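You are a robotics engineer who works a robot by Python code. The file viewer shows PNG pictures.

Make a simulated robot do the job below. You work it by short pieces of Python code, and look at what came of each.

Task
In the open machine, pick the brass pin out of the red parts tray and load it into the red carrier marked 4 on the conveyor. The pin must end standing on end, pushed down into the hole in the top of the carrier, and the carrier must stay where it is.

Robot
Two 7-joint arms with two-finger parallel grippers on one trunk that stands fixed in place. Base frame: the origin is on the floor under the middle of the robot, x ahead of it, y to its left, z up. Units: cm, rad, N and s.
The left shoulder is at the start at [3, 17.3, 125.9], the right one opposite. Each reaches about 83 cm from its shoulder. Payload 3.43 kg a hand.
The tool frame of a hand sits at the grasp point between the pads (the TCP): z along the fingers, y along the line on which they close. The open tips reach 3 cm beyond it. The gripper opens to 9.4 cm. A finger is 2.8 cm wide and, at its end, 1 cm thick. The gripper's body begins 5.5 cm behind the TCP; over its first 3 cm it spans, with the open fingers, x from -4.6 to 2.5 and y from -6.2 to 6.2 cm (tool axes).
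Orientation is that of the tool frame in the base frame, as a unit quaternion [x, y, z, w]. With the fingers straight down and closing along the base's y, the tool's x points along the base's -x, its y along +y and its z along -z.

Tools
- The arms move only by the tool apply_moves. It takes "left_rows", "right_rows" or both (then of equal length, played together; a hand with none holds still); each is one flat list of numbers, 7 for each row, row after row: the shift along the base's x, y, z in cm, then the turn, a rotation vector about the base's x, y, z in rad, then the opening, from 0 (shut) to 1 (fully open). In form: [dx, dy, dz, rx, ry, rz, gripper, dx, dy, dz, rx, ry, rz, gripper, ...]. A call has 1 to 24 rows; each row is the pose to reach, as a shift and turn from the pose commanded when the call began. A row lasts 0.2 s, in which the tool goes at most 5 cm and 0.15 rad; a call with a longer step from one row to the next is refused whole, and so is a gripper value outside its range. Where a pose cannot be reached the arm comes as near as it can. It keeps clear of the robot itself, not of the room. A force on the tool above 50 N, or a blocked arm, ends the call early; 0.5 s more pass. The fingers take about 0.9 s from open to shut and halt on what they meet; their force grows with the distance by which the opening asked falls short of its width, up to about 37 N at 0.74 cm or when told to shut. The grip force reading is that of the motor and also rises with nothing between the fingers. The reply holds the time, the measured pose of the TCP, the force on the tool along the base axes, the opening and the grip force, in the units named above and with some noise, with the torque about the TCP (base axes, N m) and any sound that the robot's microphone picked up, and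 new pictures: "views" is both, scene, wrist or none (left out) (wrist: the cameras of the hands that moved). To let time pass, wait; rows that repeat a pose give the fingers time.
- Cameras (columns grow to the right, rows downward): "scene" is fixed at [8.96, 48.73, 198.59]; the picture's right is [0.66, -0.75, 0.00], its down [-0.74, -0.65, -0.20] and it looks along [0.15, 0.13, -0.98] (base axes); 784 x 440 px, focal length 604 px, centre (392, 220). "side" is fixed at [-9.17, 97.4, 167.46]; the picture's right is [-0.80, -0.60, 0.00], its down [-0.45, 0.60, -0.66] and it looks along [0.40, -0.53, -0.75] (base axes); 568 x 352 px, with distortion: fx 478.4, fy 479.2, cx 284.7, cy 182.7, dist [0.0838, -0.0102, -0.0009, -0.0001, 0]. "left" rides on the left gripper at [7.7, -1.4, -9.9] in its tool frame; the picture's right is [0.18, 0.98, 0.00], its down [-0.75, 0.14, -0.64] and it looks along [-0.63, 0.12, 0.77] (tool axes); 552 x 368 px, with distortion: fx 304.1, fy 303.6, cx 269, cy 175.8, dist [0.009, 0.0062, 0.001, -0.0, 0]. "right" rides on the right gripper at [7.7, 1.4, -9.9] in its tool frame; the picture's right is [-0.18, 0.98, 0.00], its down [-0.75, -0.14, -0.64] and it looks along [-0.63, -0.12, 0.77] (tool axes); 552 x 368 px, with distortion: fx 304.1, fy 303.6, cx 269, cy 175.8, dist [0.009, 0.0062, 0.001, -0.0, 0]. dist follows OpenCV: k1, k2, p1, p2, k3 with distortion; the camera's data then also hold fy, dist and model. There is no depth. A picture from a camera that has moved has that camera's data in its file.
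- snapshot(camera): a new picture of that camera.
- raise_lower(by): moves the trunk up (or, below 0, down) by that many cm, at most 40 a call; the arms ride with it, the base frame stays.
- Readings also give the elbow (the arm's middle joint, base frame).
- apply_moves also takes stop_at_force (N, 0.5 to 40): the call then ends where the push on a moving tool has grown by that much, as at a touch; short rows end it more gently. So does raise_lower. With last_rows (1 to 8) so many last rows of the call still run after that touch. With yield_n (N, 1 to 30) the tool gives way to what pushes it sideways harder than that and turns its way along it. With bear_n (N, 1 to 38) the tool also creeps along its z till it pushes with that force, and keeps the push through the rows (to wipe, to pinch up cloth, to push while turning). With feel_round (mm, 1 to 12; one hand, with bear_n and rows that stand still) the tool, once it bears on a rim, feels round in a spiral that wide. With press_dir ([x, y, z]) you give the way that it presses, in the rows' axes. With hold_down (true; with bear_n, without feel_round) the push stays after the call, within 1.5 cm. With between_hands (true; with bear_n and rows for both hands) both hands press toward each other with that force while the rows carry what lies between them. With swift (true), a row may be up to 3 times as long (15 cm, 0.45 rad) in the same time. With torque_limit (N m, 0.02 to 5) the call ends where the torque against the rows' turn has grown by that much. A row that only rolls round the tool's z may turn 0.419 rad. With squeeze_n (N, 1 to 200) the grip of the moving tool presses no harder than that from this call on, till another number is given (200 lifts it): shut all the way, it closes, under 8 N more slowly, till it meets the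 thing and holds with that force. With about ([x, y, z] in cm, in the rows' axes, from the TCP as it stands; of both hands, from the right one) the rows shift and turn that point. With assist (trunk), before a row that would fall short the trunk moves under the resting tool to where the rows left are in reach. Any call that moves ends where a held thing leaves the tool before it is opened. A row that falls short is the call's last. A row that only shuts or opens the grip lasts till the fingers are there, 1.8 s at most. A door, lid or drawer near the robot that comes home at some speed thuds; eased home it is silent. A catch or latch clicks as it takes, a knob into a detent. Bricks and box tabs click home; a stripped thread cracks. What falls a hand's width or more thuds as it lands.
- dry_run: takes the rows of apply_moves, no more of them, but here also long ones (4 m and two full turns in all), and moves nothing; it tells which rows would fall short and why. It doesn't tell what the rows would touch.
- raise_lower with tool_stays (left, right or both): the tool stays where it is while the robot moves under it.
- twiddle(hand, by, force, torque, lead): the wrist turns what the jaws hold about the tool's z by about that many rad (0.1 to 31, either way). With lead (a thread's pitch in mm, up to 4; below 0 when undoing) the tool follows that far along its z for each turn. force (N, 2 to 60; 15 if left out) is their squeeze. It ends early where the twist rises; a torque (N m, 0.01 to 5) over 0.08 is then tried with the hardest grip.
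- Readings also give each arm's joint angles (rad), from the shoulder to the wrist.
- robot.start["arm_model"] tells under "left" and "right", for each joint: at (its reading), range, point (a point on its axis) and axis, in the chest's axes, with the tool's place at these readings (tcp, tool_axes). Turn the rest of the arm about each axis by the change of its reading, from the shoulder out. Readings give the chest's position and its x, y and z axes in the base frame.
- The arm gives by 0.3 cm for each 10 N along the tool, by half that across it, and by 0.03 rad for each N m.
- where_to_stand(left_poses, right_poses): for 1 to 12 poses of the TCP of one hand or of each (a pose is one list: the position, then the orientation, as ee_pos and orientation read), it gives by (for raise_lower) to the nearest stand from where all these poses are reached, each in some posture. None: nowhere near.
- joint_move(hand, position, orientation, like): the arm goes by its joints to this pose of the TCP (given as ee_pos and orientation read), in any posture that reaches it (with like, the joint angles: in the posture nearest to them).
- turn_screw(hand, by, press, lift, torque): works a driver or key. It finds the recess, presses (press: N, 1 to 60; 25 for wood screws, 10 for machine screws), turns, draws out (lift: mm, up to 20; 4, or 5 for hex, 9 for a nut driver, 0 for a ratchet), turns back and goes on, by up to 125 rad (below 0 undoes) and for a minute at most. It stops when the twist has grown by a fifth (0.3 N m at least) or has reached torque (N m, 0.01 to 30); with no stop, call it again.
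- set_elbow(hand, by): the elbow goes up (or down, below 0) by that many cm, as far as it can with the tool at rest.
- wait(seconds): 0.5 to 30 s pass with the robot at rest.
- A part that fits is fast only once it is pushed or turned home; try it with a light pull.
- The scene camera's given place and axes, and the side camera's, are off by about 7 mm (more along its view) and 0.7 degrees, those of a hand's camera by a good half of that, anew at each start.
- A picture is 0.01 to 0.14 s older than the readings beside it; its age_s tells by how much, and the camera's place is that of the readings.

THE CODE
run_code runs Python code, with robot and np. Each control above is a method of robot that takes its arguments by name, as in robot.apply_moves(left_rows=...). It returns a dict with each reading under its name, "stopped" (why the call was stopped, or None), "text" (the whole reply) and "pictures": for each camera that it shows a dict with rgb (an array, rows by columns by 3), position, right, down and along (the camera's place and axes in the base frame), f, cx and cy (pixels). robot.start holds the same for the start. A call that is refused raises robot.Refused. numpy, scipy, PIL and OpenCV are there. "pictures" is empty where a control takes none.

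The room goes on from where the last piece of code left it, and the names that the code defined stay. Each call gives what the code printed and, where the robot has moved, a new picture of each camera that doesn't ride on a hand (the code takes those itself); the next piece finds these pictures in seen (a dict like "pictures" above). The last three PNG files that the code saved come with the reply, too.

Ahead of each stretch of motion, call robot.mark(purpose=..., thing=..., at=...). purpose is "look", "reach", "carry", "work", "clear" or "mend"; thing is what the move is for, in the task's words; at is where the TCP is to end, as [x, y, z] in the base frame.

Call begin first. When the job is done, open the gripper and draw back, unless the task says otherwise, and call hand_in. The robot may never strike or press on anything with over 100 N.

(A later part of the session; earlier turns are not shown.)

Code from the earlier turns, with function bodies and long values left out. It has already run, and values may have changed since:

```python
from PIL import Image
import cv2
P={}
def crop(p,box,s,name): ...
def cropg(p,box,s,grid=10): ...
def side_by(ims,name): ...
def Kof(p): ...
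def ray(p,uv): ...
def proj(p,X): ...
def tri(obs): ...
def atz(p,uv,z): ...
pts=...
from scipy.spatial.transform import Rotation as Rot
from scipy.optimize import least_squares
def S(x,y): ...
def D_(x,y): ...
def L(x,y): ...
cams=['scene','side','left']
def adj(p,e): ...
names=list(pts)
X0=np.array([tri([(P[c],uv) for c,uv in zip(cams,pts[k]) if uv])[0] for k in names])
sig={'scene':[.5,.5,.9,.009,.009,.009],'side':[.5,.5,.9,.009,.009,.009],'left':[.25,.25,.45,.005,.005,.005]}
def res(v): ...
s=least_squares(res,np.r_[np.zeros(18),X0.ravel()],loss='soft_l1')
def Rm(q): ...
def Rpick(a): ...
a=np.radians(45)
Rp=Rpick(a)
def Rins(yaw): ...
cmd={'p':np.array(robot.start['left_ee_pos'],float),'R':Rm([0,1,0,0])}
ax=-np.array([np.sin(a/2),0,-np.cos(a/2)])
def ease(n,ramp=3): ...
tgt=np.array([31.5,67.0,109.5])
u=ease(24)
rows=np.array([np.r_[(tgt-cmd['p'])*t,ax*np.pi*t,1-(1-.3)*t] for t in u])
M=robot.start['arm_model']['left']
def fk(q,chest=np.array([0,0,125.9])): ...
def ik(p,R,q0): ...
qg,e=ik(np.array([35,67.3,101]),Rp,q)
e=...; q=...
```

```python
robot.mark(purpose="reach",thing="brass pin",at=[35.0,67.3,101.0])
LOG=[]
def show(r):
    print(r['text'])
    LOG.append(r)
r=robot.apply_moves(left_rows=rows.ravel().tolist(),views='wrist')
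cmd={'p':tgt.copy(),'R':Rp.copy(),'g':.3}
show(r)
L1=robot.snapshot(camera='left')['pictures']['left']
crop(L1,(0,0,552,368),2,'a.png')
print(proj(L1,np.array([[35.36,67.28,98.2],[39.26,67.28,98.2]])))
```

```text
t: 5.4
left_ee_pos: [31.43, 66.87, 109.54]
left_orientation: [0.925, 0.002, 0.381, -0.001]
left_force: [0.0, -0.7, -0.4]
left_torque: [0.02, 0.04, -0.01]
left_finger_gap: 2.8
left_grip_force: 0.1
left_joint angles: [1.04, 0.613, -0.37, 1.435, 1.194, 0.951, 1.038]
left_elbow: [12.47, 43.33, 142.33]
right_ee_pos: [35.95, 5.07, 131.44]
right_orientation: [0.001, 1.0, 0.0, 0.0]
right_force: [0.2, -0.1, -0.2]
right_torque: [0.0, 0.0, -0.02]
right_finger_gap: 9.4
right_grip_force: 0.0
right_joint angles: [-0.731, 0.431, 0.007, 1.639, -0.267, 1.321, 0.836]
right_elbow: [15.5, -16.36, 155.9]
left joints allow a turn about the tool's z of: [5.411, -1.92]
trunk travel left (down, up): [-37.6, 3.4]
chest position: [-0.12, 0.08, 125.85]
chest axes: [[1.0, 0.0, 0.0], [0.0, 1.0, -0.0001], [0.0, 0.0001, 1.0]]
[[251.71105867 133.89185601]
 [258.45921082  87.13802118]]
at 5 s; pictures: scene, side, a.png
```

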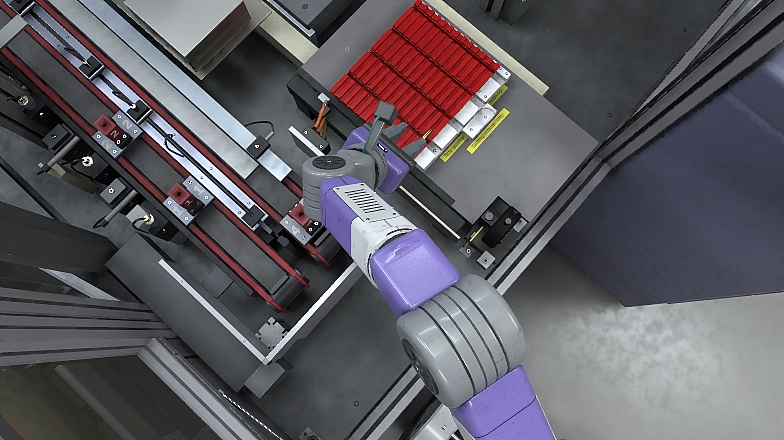

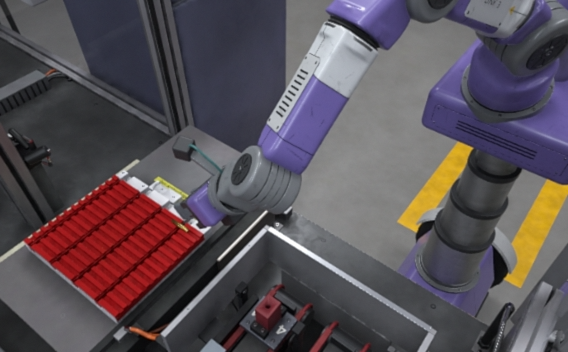

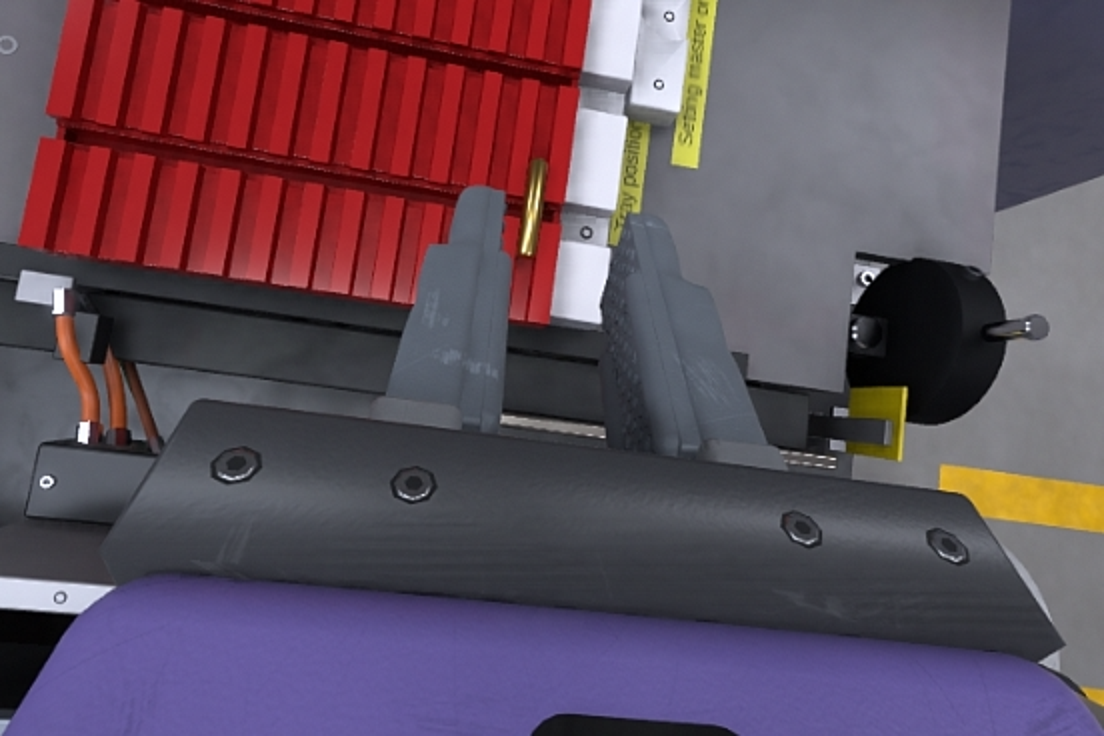

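```python
def snapavg(c,n=4):
    ps=[robot.snapshot(camera=c)['pictures'][c] for _ in range(n)]
    q=dict(ps[0]);q['rgb']=np.mean([p['rgb'] for p in ps],0).round().astype(np.uint8)
    for k in ['position','right','down','along']:q[k]=np.mean([p[k] for p in ps],0)
    return q
L1=snapavg('left');print({k:v for k,v in L1.items() if k!='rgb'})
side_by([cropg(L1,(220,0,370,175),7)],'a.png')
side_by([cropg(L1,(0,110,110,320),5),cropg(L1,(380,110,470,250),5)],'b.png')
D1=snapavg('side');S1=snapavg('scene')
side_by([cropg(D1,(155,125,235,245),7),cropg(S1,(360,90,450,180),8)],'c.png')
```

```text
{'position': array([ 29.95,  68.31, 122.13]), 'right': array([ 0.135 , -0.9822,  0.1305]), 'down': array([-0.9864, -0.1458, -0.0766]), 'along': array([ 0.0942, -0.1184, -0.9885]), 'f': 304.1, 'cx': 269.0, 'cy': 175.8, 'fy': 303.6, 'dist': array([ 0.009 ,  0.0062,  0.001 , -0.    ,  0.    ]), 'model': 'radial', 'age_s': 0.021}
at 5 s; pictures: a.png, b.png, c.png
```

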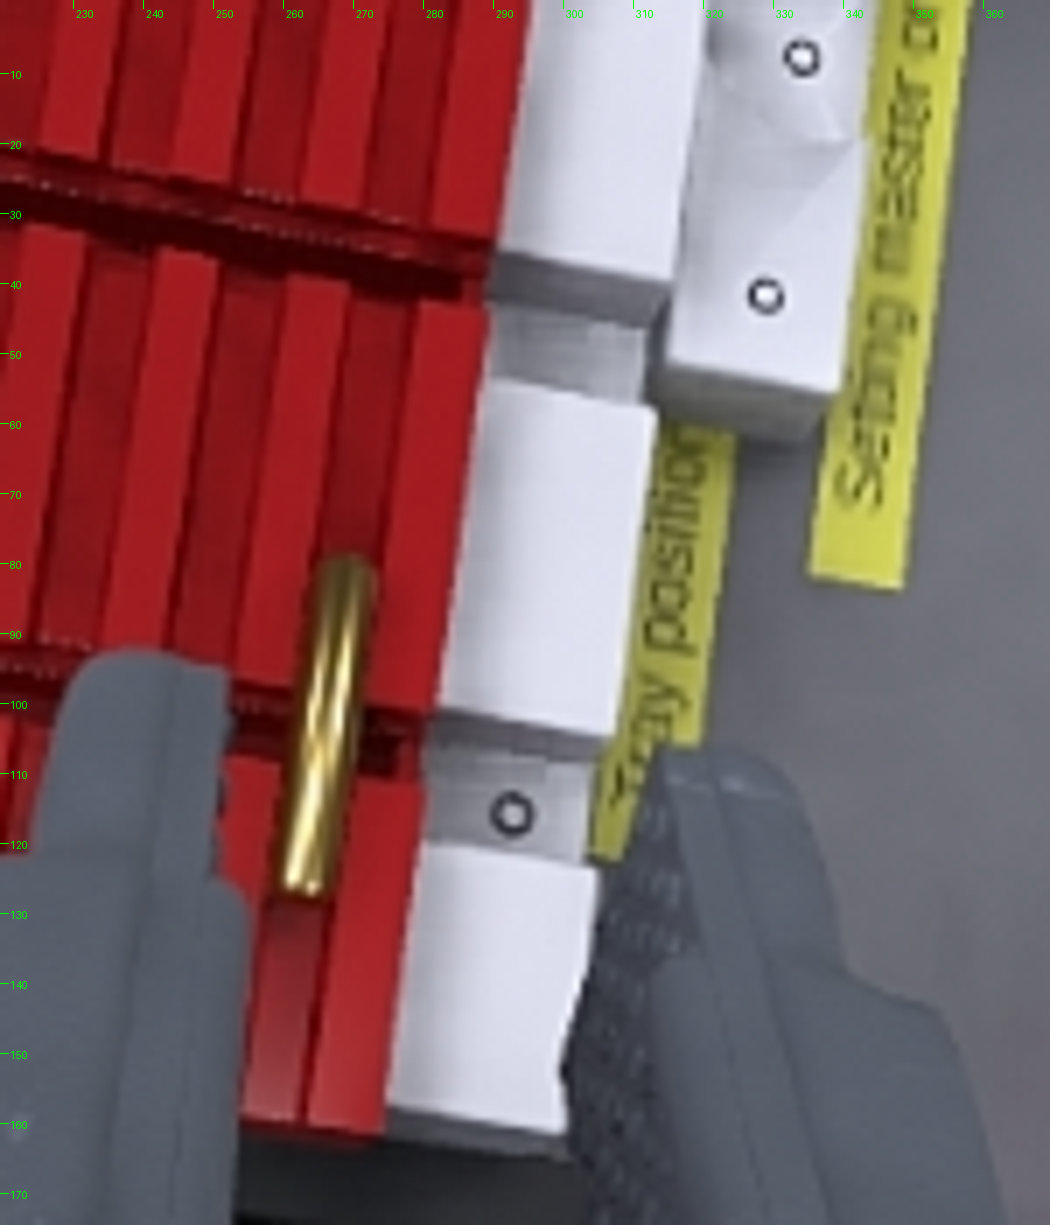

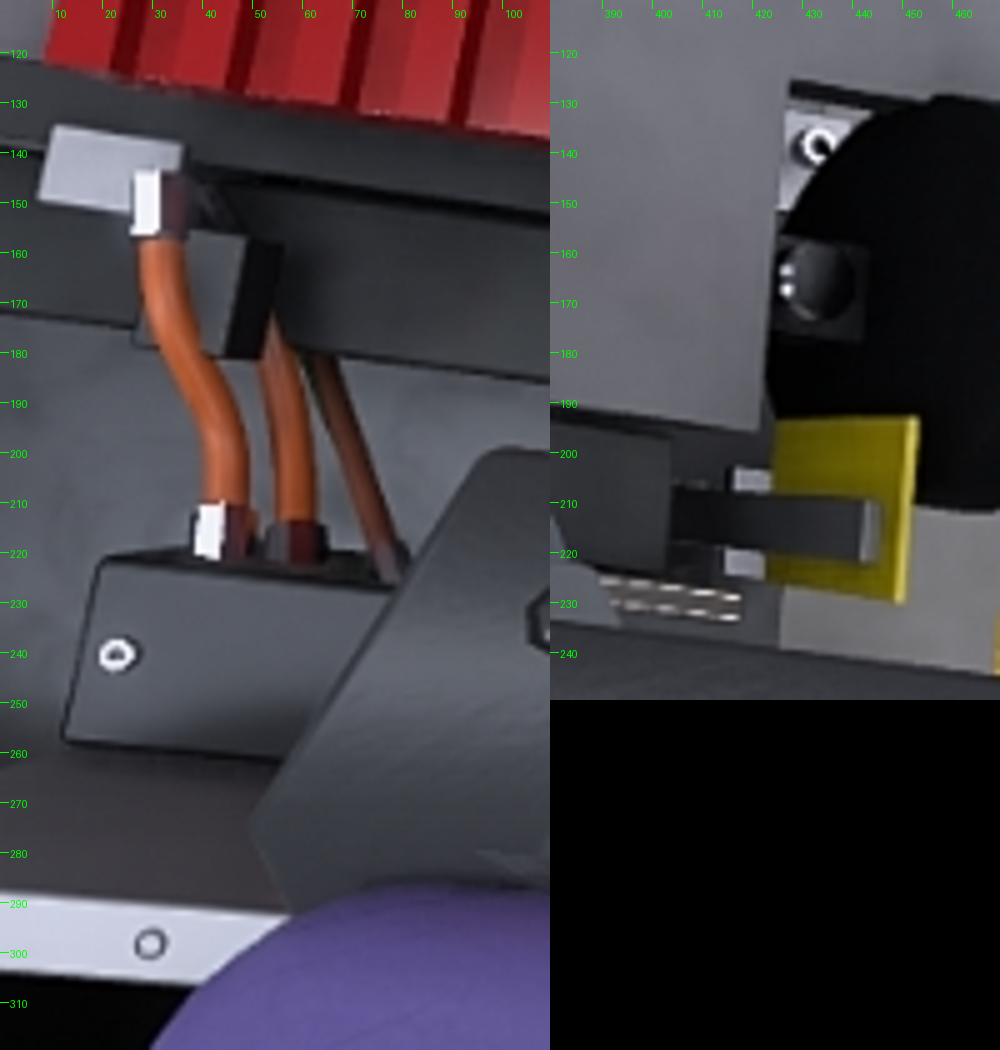

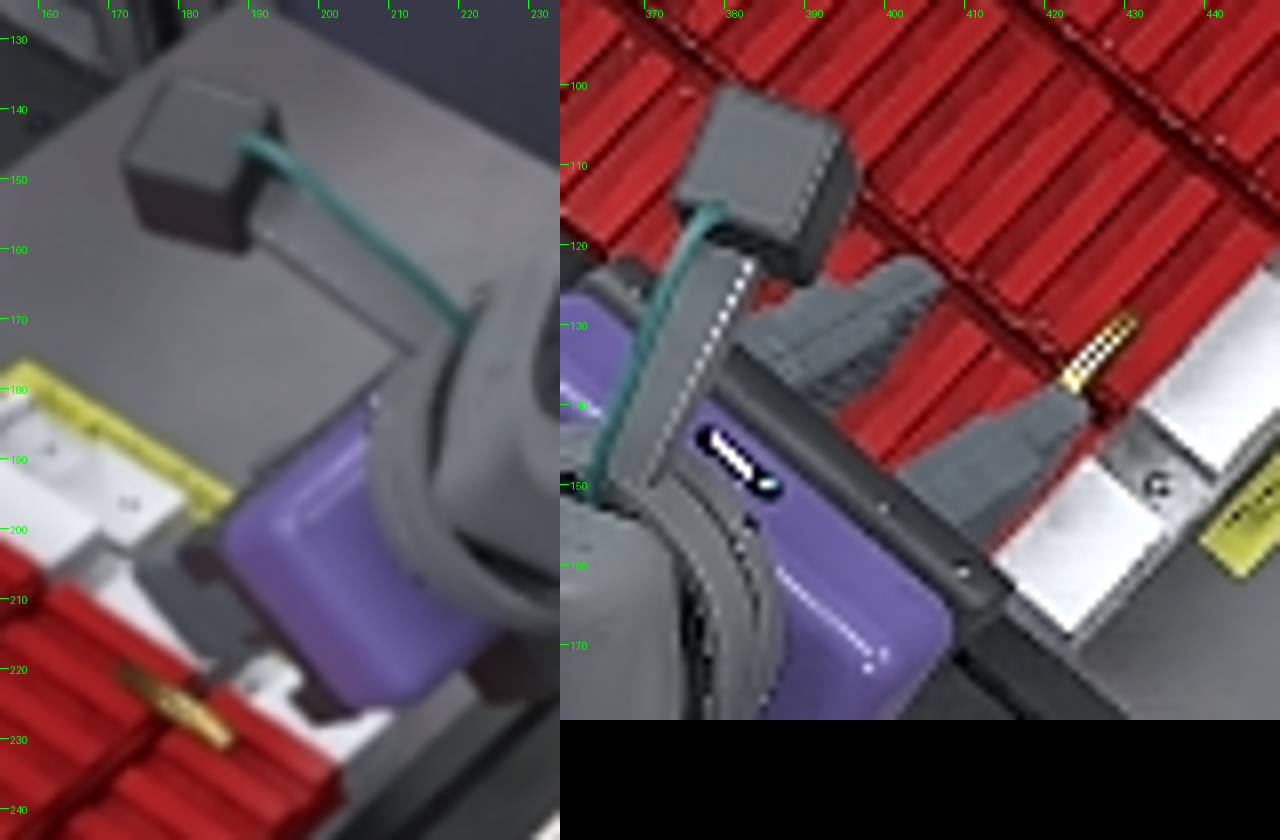

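```python
OB={}
def add(k,p,c,uv,s=.5): OB.setdefault(k,[]).append((p,c,np.array(uv,float),s))
for k,v in pts.items():
    for c,uv in zip(cams,v):
        if uv and not (k=='w3' and c=='left'): add(k,P[c],c,uv,.9 if k.startswith('pin') or k in('pend','wend') else .5)
def C(box,s): return lambda x,y:(box[0]+x/s-.5,box[1]+y/s-.5)
c=C((220,0),7)
for k,uv in {'pinA':c(302,893),'pinB':c(348,560),'w1':c(387,1104),'w2':c(438,708),'w3':c(613,737),'lab1':c(766,296),'lab2':c(802,57),'tsc':c(513,814)}.items(): add(k,L1,'left',uv,.9 if k.startswith('pin') else .5)
add('tsc',P['scene'],'scene',(434.2,150.3));add('tsc',P['side'],'side',(190.6,222.6),.8)
c=C((0,110),5)
add('ws1',L1,'left',c(151,944));add('vs1',L1,'left',c(116,655));add('vs1',P['scene'],'scene',S(662,90))
add('plate',L1,'left',(3.5,22));add('plate',P['scene'],'scene',(694/2-.5,98/2-.5))
# the hand camera in the tool frame
def toolcam(p,r):
    R=Rm(r['left_orientation']);q=dict(p)
    q['position']=R.T@(p['position']-np.array(r['left_ee_pos']))
    for k in['right','down','along']:q[k]=R.T@p[k]
    return q
TC=toolcam(L1,LOG[0]);print({k:TC[k].round(3) for k in['position','right','down','along']})
T0=toolcam(P['left'],robot.start);print({k:T0[k].round(3) for k in['position','right','down','along']})
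def toolres(e,w):
    Q=adj(TC,e);r=[]
    for y,uv in zip([-w[0],-w[1],w[1],w[0]],[(236,465),(413,484),(801,528),(947,546)]):
        r+=list((proj(Q,np.array([w[5],y,w[2]]))-(np.array(uv)/2-.5))/.7)
    for y,uv in zip([-1.4,1.4,-4.7,4.7],[(251.5,95),(314,106),(181.5,83),(379,117)]):
        r+=list((proj(Q,np.array([w[3],y,w[4]]))-uv)/1.2)
    return r+[(w[3]-1.3)/.1,(w[4]-2.85)/.12,(w[5]-2.5)/.3]
def bundle(level=[['ws1','ws2','wend','wcor','wcor2'],['pinA','pinB'],['c1','c2','c3','c4'],['sA','sB','sC','sD'],['w1','w2','w3']]):
    names=[k for k in OB if len(OB[k])>1]
    X0=np.array([tri([(p,uv) for p,c,uv,s in OB[k]])[0] for k in names])
    def res(v):
        E={c:v[6*i:6*i+6] for i,c in enumerate(cams)};r=[]
        for c in cams:r+=list(E[c]/sig[c])
        r+=toolres(E['left'],v[18:24])
        g=dict(zip(names,v[24:].reshape(-1,3)));cache={}
        for k in names:
            for p,c,uv,s in OB[k]:
                if id(p) not in cache:cache[id(p)]=adj(p,E[c])
                r+=list((proj(cache[id(p)],g[k])-uv)/s)
        for l in level:
            for k in l[1:]:r.append((g[k][2]-g[l[0]][2])/.03)
        return np.array(r)
    s=least_squares(res,np.r_[np.zeros(18),3.6,2,-6.5,1.3,2.85,2.5,X0.ravel()],loss='soft_l1',max_nfev=60)
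    return {c:s.x[6*i:6*i+6] for i,c in enumerate(cams)},dict(zip(names,s.x[24:].reshape(-1,3))),s
E,G,s=bundle()
print(s.x[:18].reshape(3,6).round(3),s.x[18:24].round(2),np.std(s.fun),s.fun[18:37].round(1))
for k in G:print(k,G[k].round(2),[round(float(np.linalg.norm(proj(adj(p,E[c]),G[k])-uv)),1) for p,c,uv,_ in OB[k]])
```

```text
{'position': array([ 7.821, -1.451, -9.975]), 'right': array([ 0.185,  0.983, -0.001]), 'down': array([-0.755,  0.141, -0.641]), 'along': array([-0.63 ,  0.119,  0.768])}
{'position': array([  7.74 ,  -1.51 , -10.167]), 'right': array([ 0.185,  0.983, -0.003]), 'down': array([-0.754,  0.14 , -0.642]), 'along': array([-0.63 ,  0.121,  0.767])}
[[ 0.068 -0.243 -0.397 -0.014 -0.002 -0.011]
 [-0.039 -0.742 -0.011  0.003 -0.005 -0.005]
 [-0.328  0.192 -0.047 -0.004 -0.009  0.003]] [ 3.91  2.15 -6.18  1.44  2.93  2.38] 0.5107647198492924 [-0.  -0.4  0.1  0.1  0.1  0.4 -0.1 -0.1  1.9  0.6 -1.  -0.2 -0.7  0.3
  0.2 -0.1  1.4  0.7 -0.4]
pinA [35.67 66.99 98.36] [0.1, 0.3, 0.5, 0.2]
pinB [39.61 66.99 98.36] [0.7, 0.3, 0.7, 0.1]
hole [ 13.21  72.1  104.01] [0.2, 0.0, 0.1]
c1 [ 14.3   73.62 104.2 ] [0.2, 0.2, 0.2]
c2 [ 14.29  70.58 104.2 ] [0.5, 0.5, 0.6]
c3 [ 11.99  70.55 104.2 ] [0.3, 0.2, 0.1]
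c4 [ 12.    73.59 104.2 ] [0.6, 0.3, 0.4]
w1 [33.49 65.63 97.7 ] [0.3, 1.0, 0.5, 0.2]
w2 [38.27 65.65 97.7 ] [0.3, 1.1, 0.9, 0.2]
w3 [38.31 63.5  97.69] [0.9, 1.0, 0.1]
pl1 [16.42 74.95 99.41] [0.2, 0.4, 0.3]
ws1 [ 22.67  78.96 102.86] [0.2, 0.1, 0.4, 0.1]
ws2 [ 22.68  65.   102.86] [0.3, 0.4, 0.1]
wend [ 22.68  83.9  102.87] [0.3, 0.3, 0.5]
wcor [ 22.68  60.5  102.86] [0.1, 0.1]
wcor2 [ -7.23  60.5  102.86] [0.1, 0.1]
pend [28.87 66.85 95.03] [0.1, 0.2, 0.1]
sens [ 16.75  86.22 101.49] [0.1, 0.1]
sA [15.56 74.1  99.46] [0.1, 0.1, 0.1]
sB [15.57 70.11 99.46] [0.3, 0.2]
sC [10.79 74.08 99.46] [0.2, 0.3, 0.1]
sD [10.85 70.1  99.46] [0.1, 0.1]
sE [ 13.89  69.86 101.13] [0.0, 0.0]
sF [ 12.48  69.95 100.95] [0.2, 0.1]
blk1 [30.6  44.67 86.7 ] [0.3, 0.1, 0.3]
blk2 [30.26 48.19 84.41] [0.1, 0.1, 0.2]
lab1 [44.83 62.02 96.5 ] [0.0, 0.3, 0.1, 0.1]
lab2 [48.56 61.74 95.89] [0.2, 0.3, 0.3, 0.2]
tsc [37.62 64.35 96.23] [0.1, 0.1, 1.1]
vs1 [24.63 83.28 97.19] [0.1, 0.2]
plate [41.89 89.6  94.64] [0.1, 0.2]
at 5 s; pictures: none, as the robot has not moved
```

```python
r=robot.snapshot(camera='left');print(r.keys(),r['text']);print(r['pictures']['left']['position'], LOG[0]['pictures']['left']['position'])
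Q=adj(L1,E['left'])
c=C((220,0),7)
for z in [97.7,98.0,98.3]:
    print(z,[atz(Q,c(*uv),z).round(2) for uv in [(384,1133),(308,1122),(298,1120),(245,1115),(423,785),(437,710)]])
side_by([cropg(L1,(0,30,200,160),7)],'a.png')
side_by([cropg(D1,(90,200,215,330),9)],'b.png')
side_by([cropg(P['right'],(100,120,200,240),7),cropg(P['left'],(345,105,425,225),7)],'c.png')
```

```text
dict_keys(['stopped', 'text', 'taken', 'pictures']) taken
[ 29.95  68.31 122.13] [ 29.95  68.31 122.13]
97.7 [array([33.15, 65.61, 97.7 ]), array([33.15, 66.51, 97.7 ]), array([33.15, 66.63, 97.7 ]), array([33.12, 67.25, 97.7 ]), array([37.33, 65.7 , 97.7 ]), array([38.26, 65.66, 97.7 ])]
98.0 [array([33.11, 65.65, 98.  ]), array([33.11, 66.54, 98.  ]), array([33.11, 66.65, 98.  ]), array([33.08, 67.26, 98.  ]), array([37.24, 65.74, 98.  ]), array([38.16, 65.69, 98.  ])]
98.3 [array([33.07, 65.69, 98.3 ]), array([33.06, 66.56, 98.3 ]), array([33.07, 66.68, 98.3 ]), array([33.04, 67.28, 98.3 ]), array([37.15, 65.78, 98.3 ]), array([38.05, 65.73, 98.3 ])]
at 5 s; pictures: a.png, b.png, c.png
```

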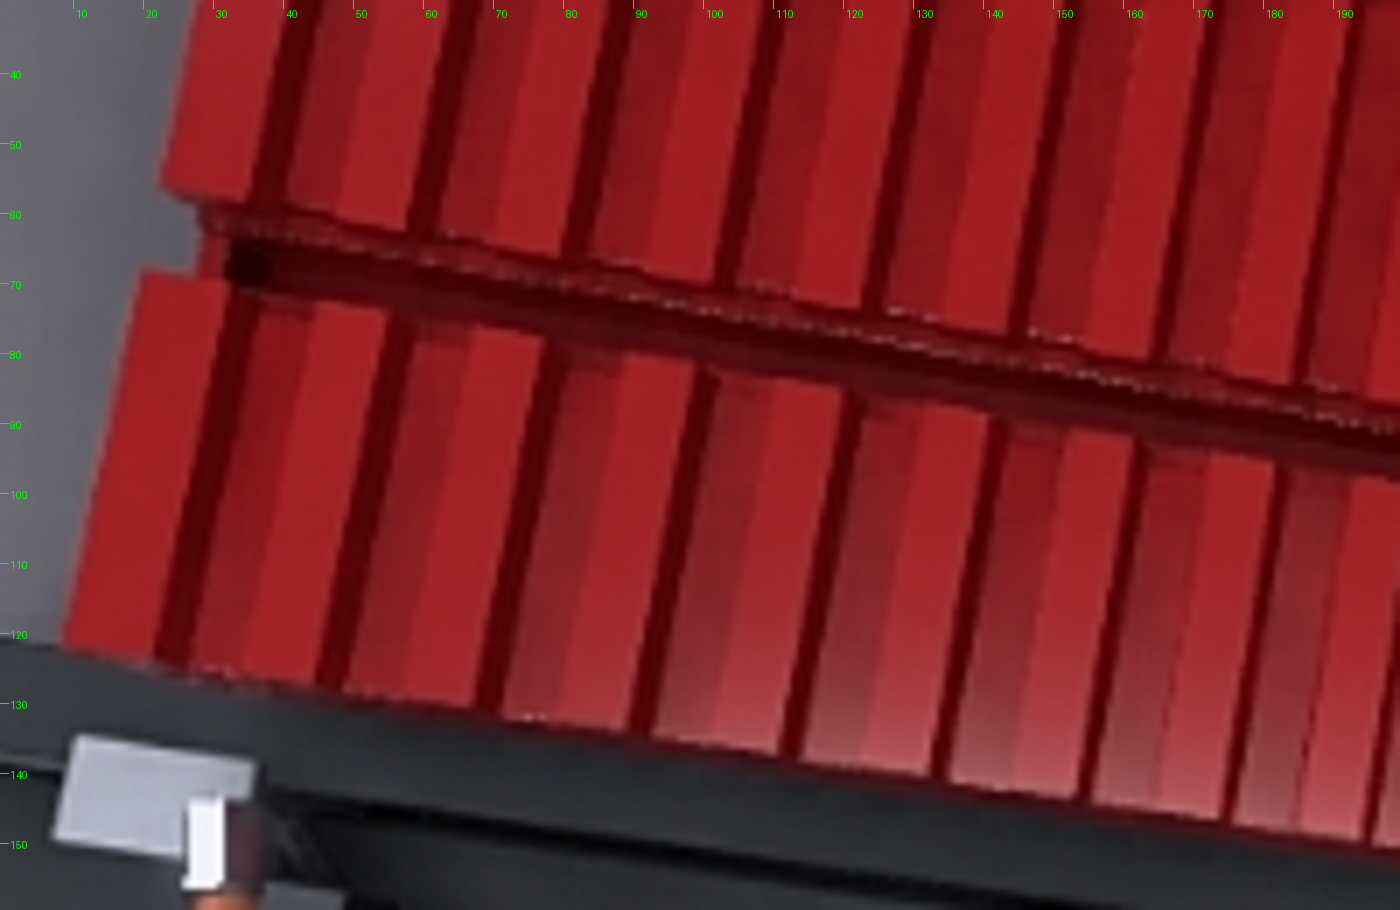

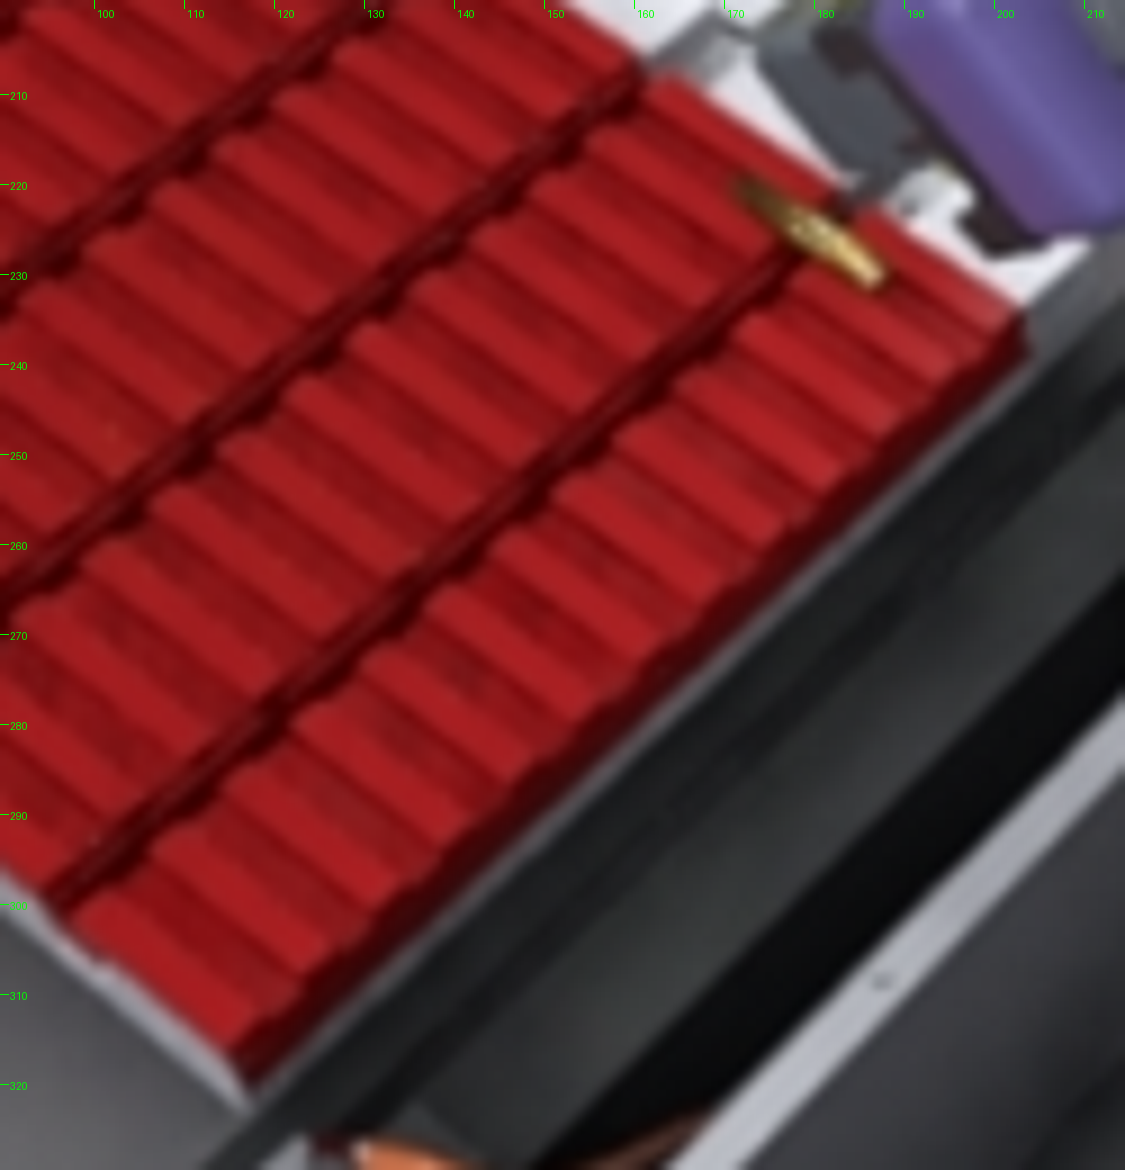

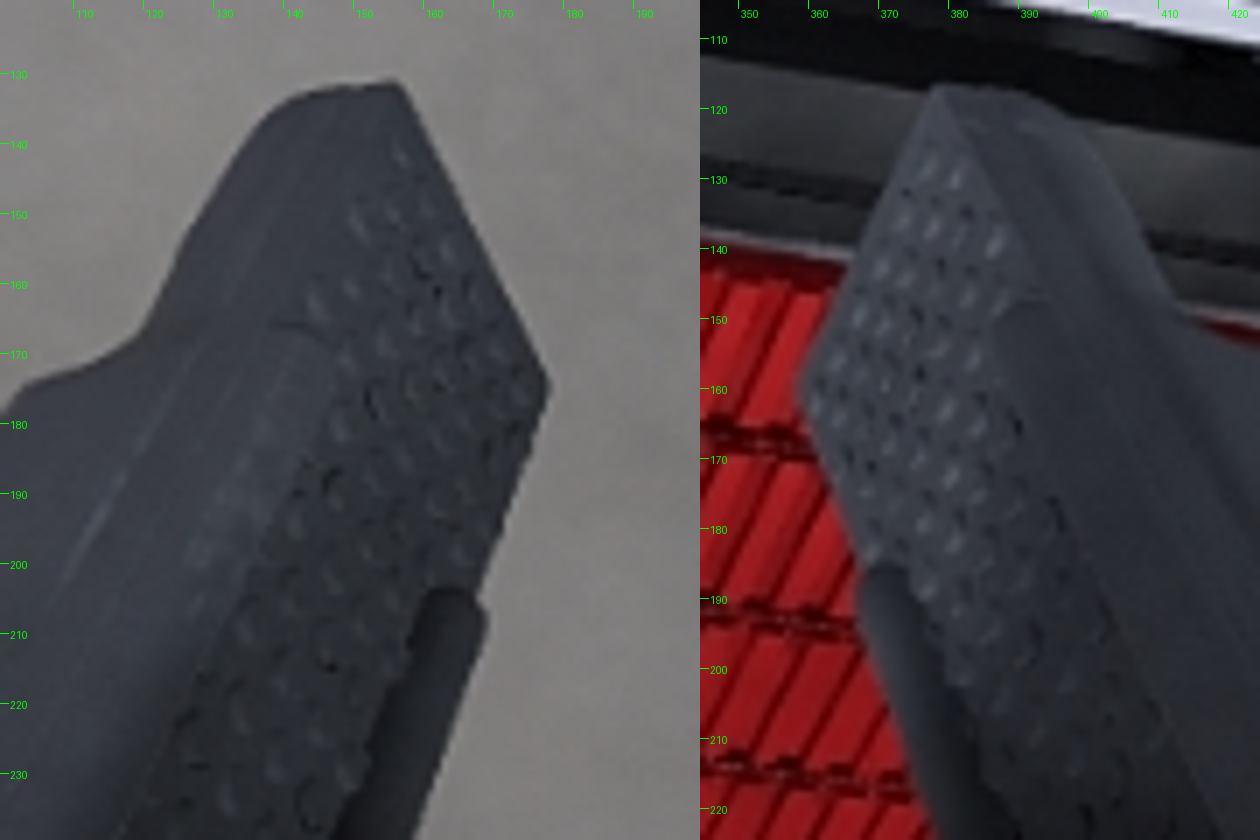

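```python
def aty(p,uv,y):
    o,d=ray(p,uv);return o+d*(y-o[1])/d[1]
QT=adj(TC,E['left'])
print('pad',aty(QT,(378,117),4.7),aty(QT,(358.5,160.5),4.7),aty(QT,(299.7,152),1.4),aty(QT,(313.5,106),1.4))
QD=adj(D1,E['side']);QS=adj(S1,E['scene']);Q0=adj(P['left'],E['left'])
ca=C((0,30),7);cb=C((90,200),9)
print(tri([(Q,c(384,1133)),(QD,cb(1022,312))]),tri([(Q,ca(62,648)),(QD,cb(232,1052))]),tri([(Q,ca(140,270)),(QD,cb(70,918))]),tri([(Q,c(423,785)),(QD,cb(868,207))]))
# profile across the ribs
from scipy.ndimage import map_coordinates
import PIL.ImageDraw as ID
def ortho(p,z,xr,yr,s):
    xs=np.arange(xr[1],xr[0],-1/s);ys=np.arange(yr[1],yr[0],-1/s)
    X,Y=np.meshgrid(xs,ys,indexing='ij');uv=proj(p,np.c_[X.ravel(),Y.ravel(),np.full(X.size,z)]).reshape(*X.shape,2).astype(np.float32)
    return cv2.remap(p['rgb'],uv[...,0],uv[...,1],cv2.INTER_CUBIC),xs,ys
o,xs,ys=ortho(Q,98.2,(35,36.5),(76,84),50)
pr=o[...,0].mean(0);g=np.gradient(pr)
from scipy.signal import find_peaks
i,_=find_peaks(abs(g),height=2.5,distance=5);print([(round(ys[k],2),round(g[k],1)) for k in i]);print(Q['position'])
Image.fromarray(np.hstack([ortho(p,98.2,(32,41),(64.5,70),60)[0] for p in [Q,Q0,QD,adj(P['scene'],E['scene'])]])).save('a.png')
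```

```text
pad [1.3656374  4.7        3.04162689] [-1.27426707  4.7         2.96825263] [-1.15600446  1.4         2.75969612] [1.50104405 1.4        2.77325088]
(array([33.15, 65.66, 97.84]), [0.03, 0.03]) (array([33.  , 85.19, 98.2 ]), [0.03, 0.03]) (array([37.12, 85.2 , 98.29]), [0.04, 0.04]) (array([37.21, 65.78, 98.17]), [0.04, 0.04])
[(np.float64(83.54), np.float64(4.4)), (np.float64(82.84), np.float64(-14.3)), (np.float64(82.52), np.float64(9.2)), (np.float64(82.0), np.float64(3.6)), (np.float64(81.3), np.float64(-14.2)), (np.float64(81.0), np.float64(9.1)), (np.float64(80.44), np.float64(3.3)), (np.float64(79.76), np.float64(-14.3)), (np.float64(79.48), np.float64(8.7)), (np.float64(78.9), np.float64(3.6)), (np.float64(78.22), np.float64(-14.9)), (np.float64(77.96), np.float64(8.6)), (np.float64(77.36), np.float64(3.9)), (np.float64(76.66), np.float64(-15.1)), (np.float64(76.44), np.float64(8.6))]
[ 29.71238443  68.60932044 122.11865129]
at 5 s; pictures: a.png
```

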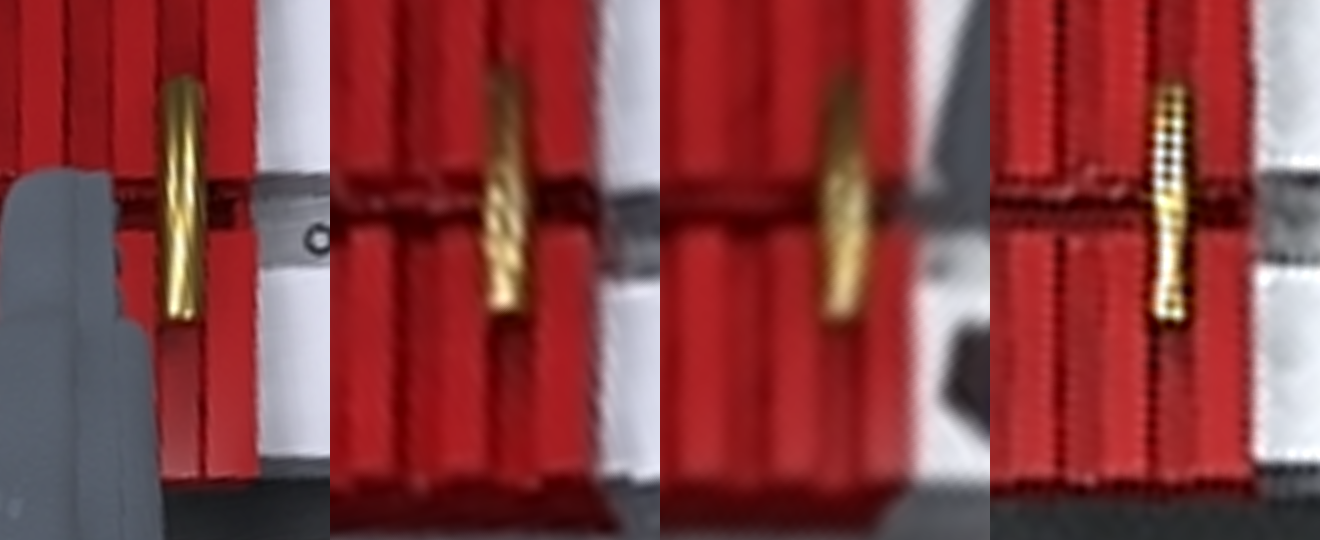

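```python
ims=[]
for p in [Q,Q0,QD,adj(P['scene'],E['scene'])]:
    o,xs,ys=ortho(p,98.2,(34.5,40.8),(65.4,68.6),100)
    ims.append(o)
    f=o.astype(float);ratio=f[...,1]/(f[...,0]+8)
    m=(xs>38.5)&(xs<39.3);pr=ratio[m].mean(0);m2=(ys>66.1)&(ys<68)
    b=np.median(pr[(ys>67.7)]);w=np.clip(pr-b,0,None)*m2;h=w>w.max()/2
    pr2=ratio[:,h].mean(1);w2=pr2-b>w.max()/2
    print('y',ys[h].min().round(2),ys[h].max().round(2),ys[h].mean().round(2),'x',xs[w2].min().round(2),xs[w2].max().round(2),'tan',((np.array([37.6,67])-p['position'][:2])/(p['position'][2]-98.2)).round(2))
    m=(xs>40.1);pr=f[m][...,0].mean(0);g=np.gradient(cv2.GaussianBlur(pr[None],(0,0),3)[0]);i,_=find_peaks(abs(g),height=.5,distance=10);print([(float(round(ys[k],2)),float(round(g[k],1))) for k in i])
o=np.hstack(ims);f=o.astype(float);ra=np.clip(f[...,1]/(f[...,0]+8)*280,0,255).astype(np.uint8)
Image.fromarray(np.vstack([o,np.dstack([ra]*3)])).save('a.png')
```

```text
y 66.71 67.23 66.97 x 35.69 39.65 tan [ 0.33 -0.07]
[(68.24, -0.9), (68.1, 2.3), (67.42, -3.6), (67.26, 0.8), (66.71, -1.4), (66.56, 3.4), (65.86, -1.8), (65.72, 3.6), (65.59, -1.7)]
y 66.82 67.3 67.06 x 35.8 39.68 tan [0.72 0.38]
[(68.13, 1.2), (67.43, -2.5), (67.15, 1.8), (66.57, 0.7), (65.74, -1.4), (65.48, 3.4)]
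y 66.61 67.21 66.91 x 35.67 39.57 tan [ 0.67 -0.43]
[(68.1, 1.2), (67.4, -0.8), (66.57, 1.3), (66.15, -0.8), (65.77, 2.7)]
y 66.76 67.25 67.0 x 35.67 39.54 tan [0.28 0.18]
[(68.13, 1.8), (67.61, 0.5), (67.41, -5.2), (67.2, 2.5), (66.55, 2.1), (65.85, -2.5), (65.63, 5.1), (65.45, -0.8)]
at 5 s; pictures: a.png
```

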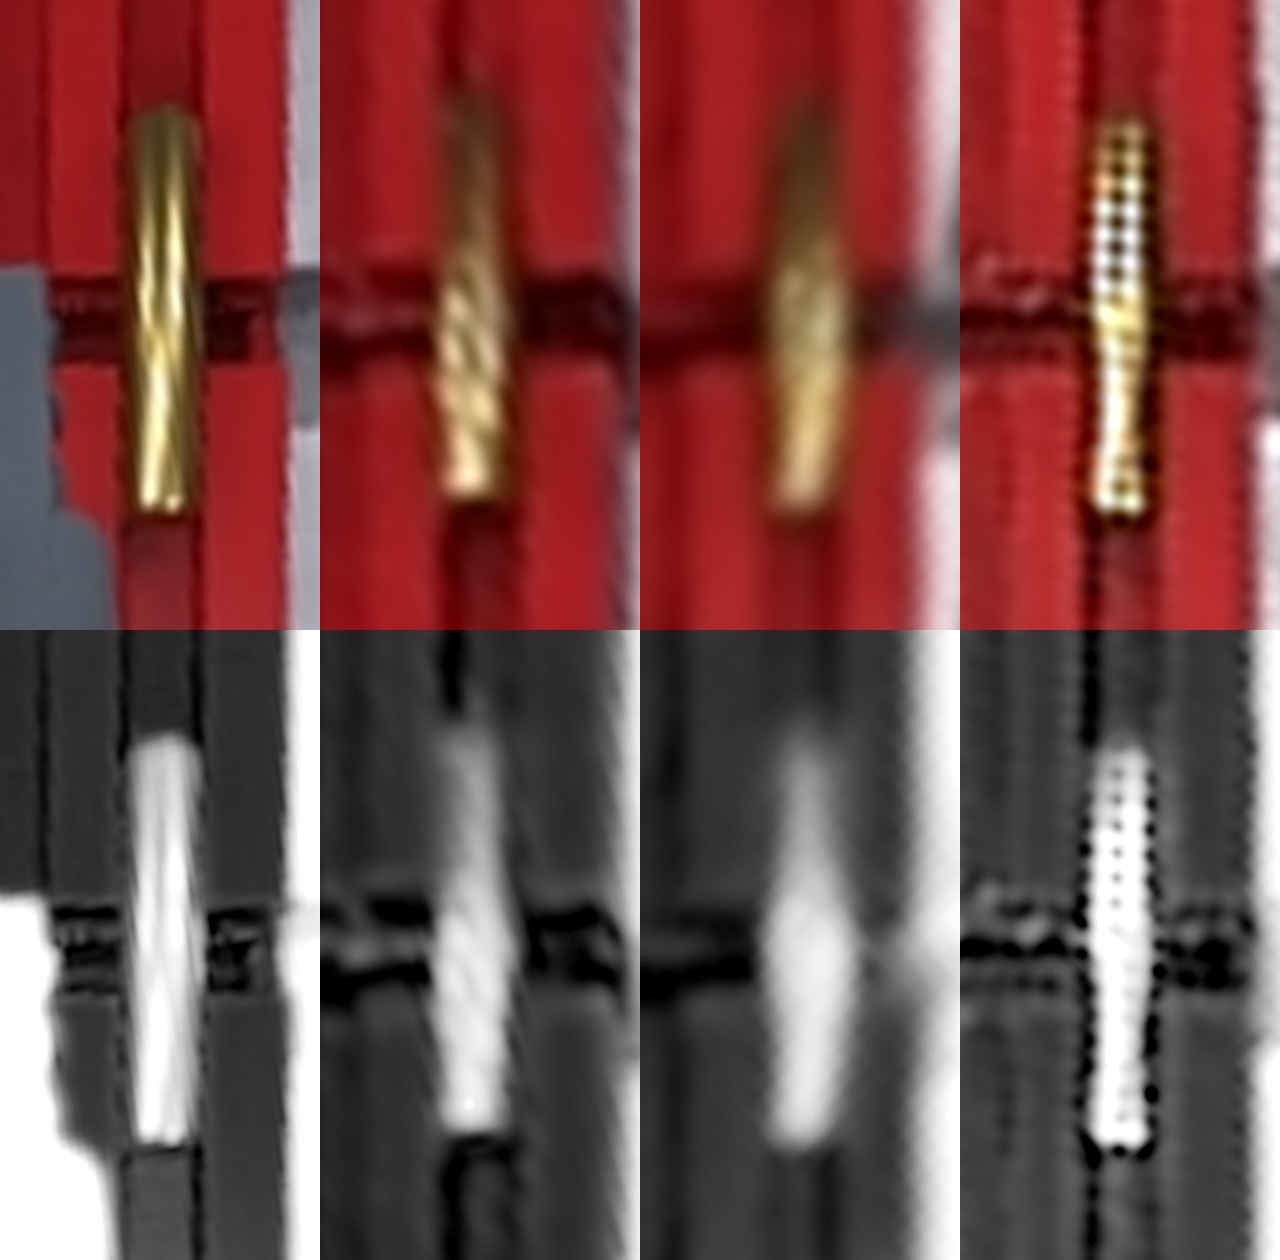

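```python
def cur():
    r=LOG[-1];return np.array(r['left_ee_pos']),Rm(r['left_orientation'])
def show(r):
    LOG.append(r)
    print('\n'.join(l for l in r['text'].split('\n') if not l.startswith(('right_','chest','trunk','left joints'))));print('stopped:',r['stopped'])
def mk(dp,rv,g,n,ramp=2):
    g0=cmd['g']
    return np.array([np.r_[np.array(dp)*t,np.array(rv)*t,g0+(g-g0)*t] for t in ease(n,ramp)])
def run(rows,**kw):
    rows=np.array(rows,float)
    r=robot.apply_moves(left_rows=rows.ravel().tolist(),**kw);cmd['g']=rows[-1,6];show(r);return r
p,R=cur()
run(mk(np.array([35.17,66.98,102.3])-p,Rot.from_matrix(Rp@R.T).as_rotvec(),.17,6))
L2=snapavg('left');Q2=adj(L2,E['left'])
print(toolcam(L2,LOG[-1])['position'])
print(proj(Q2,np.array([G['pinA'],G['pinB'],G['tsc'],G['w2']])))
side_by([cropg(L2,(210,50,380,220),6)],'a.png')
```

```text
t: 7.0
left_ee_pos: [35.08, 67.01, 102.14]
left_orientation: [0.923, -0.003, 0.384, -0.001]
left_force: [-1.2, 0.6, 0.2]
left_torque: [-0.01, 0.01, -0.02]
left_finger_gap: 1.71
left_grip_force: 0.1
left_joint angles: [1.049, 0.808, -0.309, 1.311, 1.276, 0.878, 0.977]
left_elbow: [14.96, 45.64, 136.73]
stopped: None
[ 7.86411901 -1.41506857 -9.99592983]
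[[268.72696353 160.95816711]
 [277.18744082  91.77785252]
 [309.61256802 140.51330838]
 [295.51724563 121.567044  ]]
at 7 s; pictures: scene, side, a.png
```

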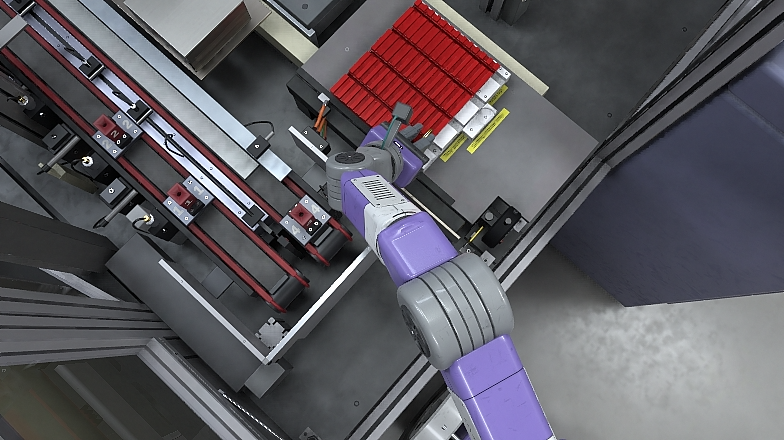

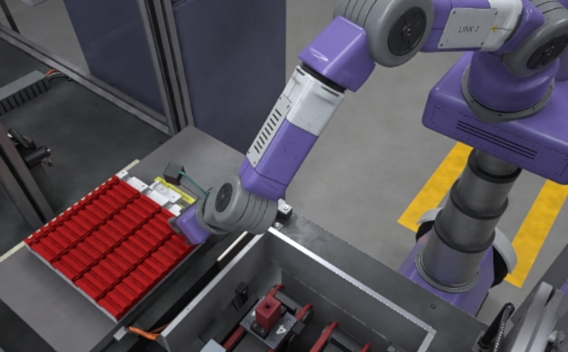

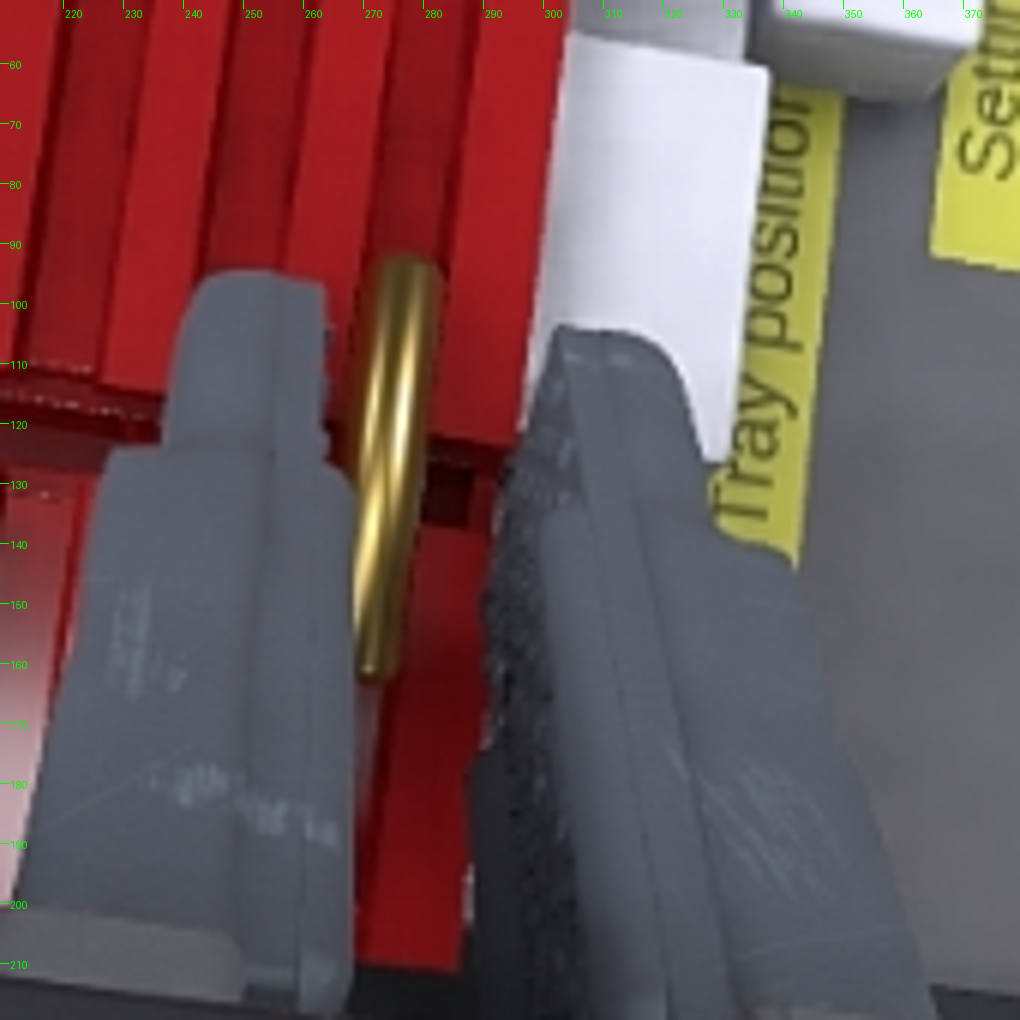

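```python
c=C((210,50),6);p,R=cur()
for uv in [(406,268),(386,440),(368,675)]:
    X=atz(Q2,c(*uv),98.38);print(X.round(2),(R.T@(X-p)).round(2))
print(atz(Q2,c(351,440),98.38)-atz(Q2,c(422,448),98.38))
yy=atz(Q2,c(378,560),98.38)[1]-(p+R@np.array([-1.3,0,2.97]))[1];print(yy)
zs=[-.25,-.5,-.62]+list(-.62-.06*np.arange(1,15))
r=run([[.08*min(1,(i+1)/2),yy*min(1,(i+1)/2),z,0,0,0,.17] for i,z in enumerate(zs)],stop_at_force=2.5)
L3=snapavg('left');side_by([cropg(L3,(210,50,380,220),6)],'a.png')
```

```text
[39.47 66.98 98.38] [0.43 0.03 5.76]
[37.82 66.97 98.38] [-0.74  0.05  4.59]
[35.63 66.87 98.38] [-2.28  0.15  3.04]
[-0.02513465  0.6621539   0.        ]
-0.11079931919140051
t: 9.7
left_ee_pos: [35.18, 66.84, 101.4]
left_orientation: [0.923, -0.003, 0.384, -0.001]
left_force: [-0.4, -0.7, 0.5]
left_torque: [0.0, 0.02, -0.02]
left_finger_gap: 1.71
left_grip_force: 0.0
left_joint angles: [1.054, 0.826, -0.302, 1.304, 1.285, 0.871, 0.965]
left_elbow: [15.18, 45.77, 136.2]
stopped in row 11 (left hand): the force on the tool changed by as much as was asked; the commanded pose now lies on the row's line, as far along as the tool got
stopped: stopped in row 11 (left hand): the force on the tool changed by as much as was asked; the commanded pose now lies on the row's line, as far along as the tool got
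at 10 s; pictures: scene, side, a.png
```

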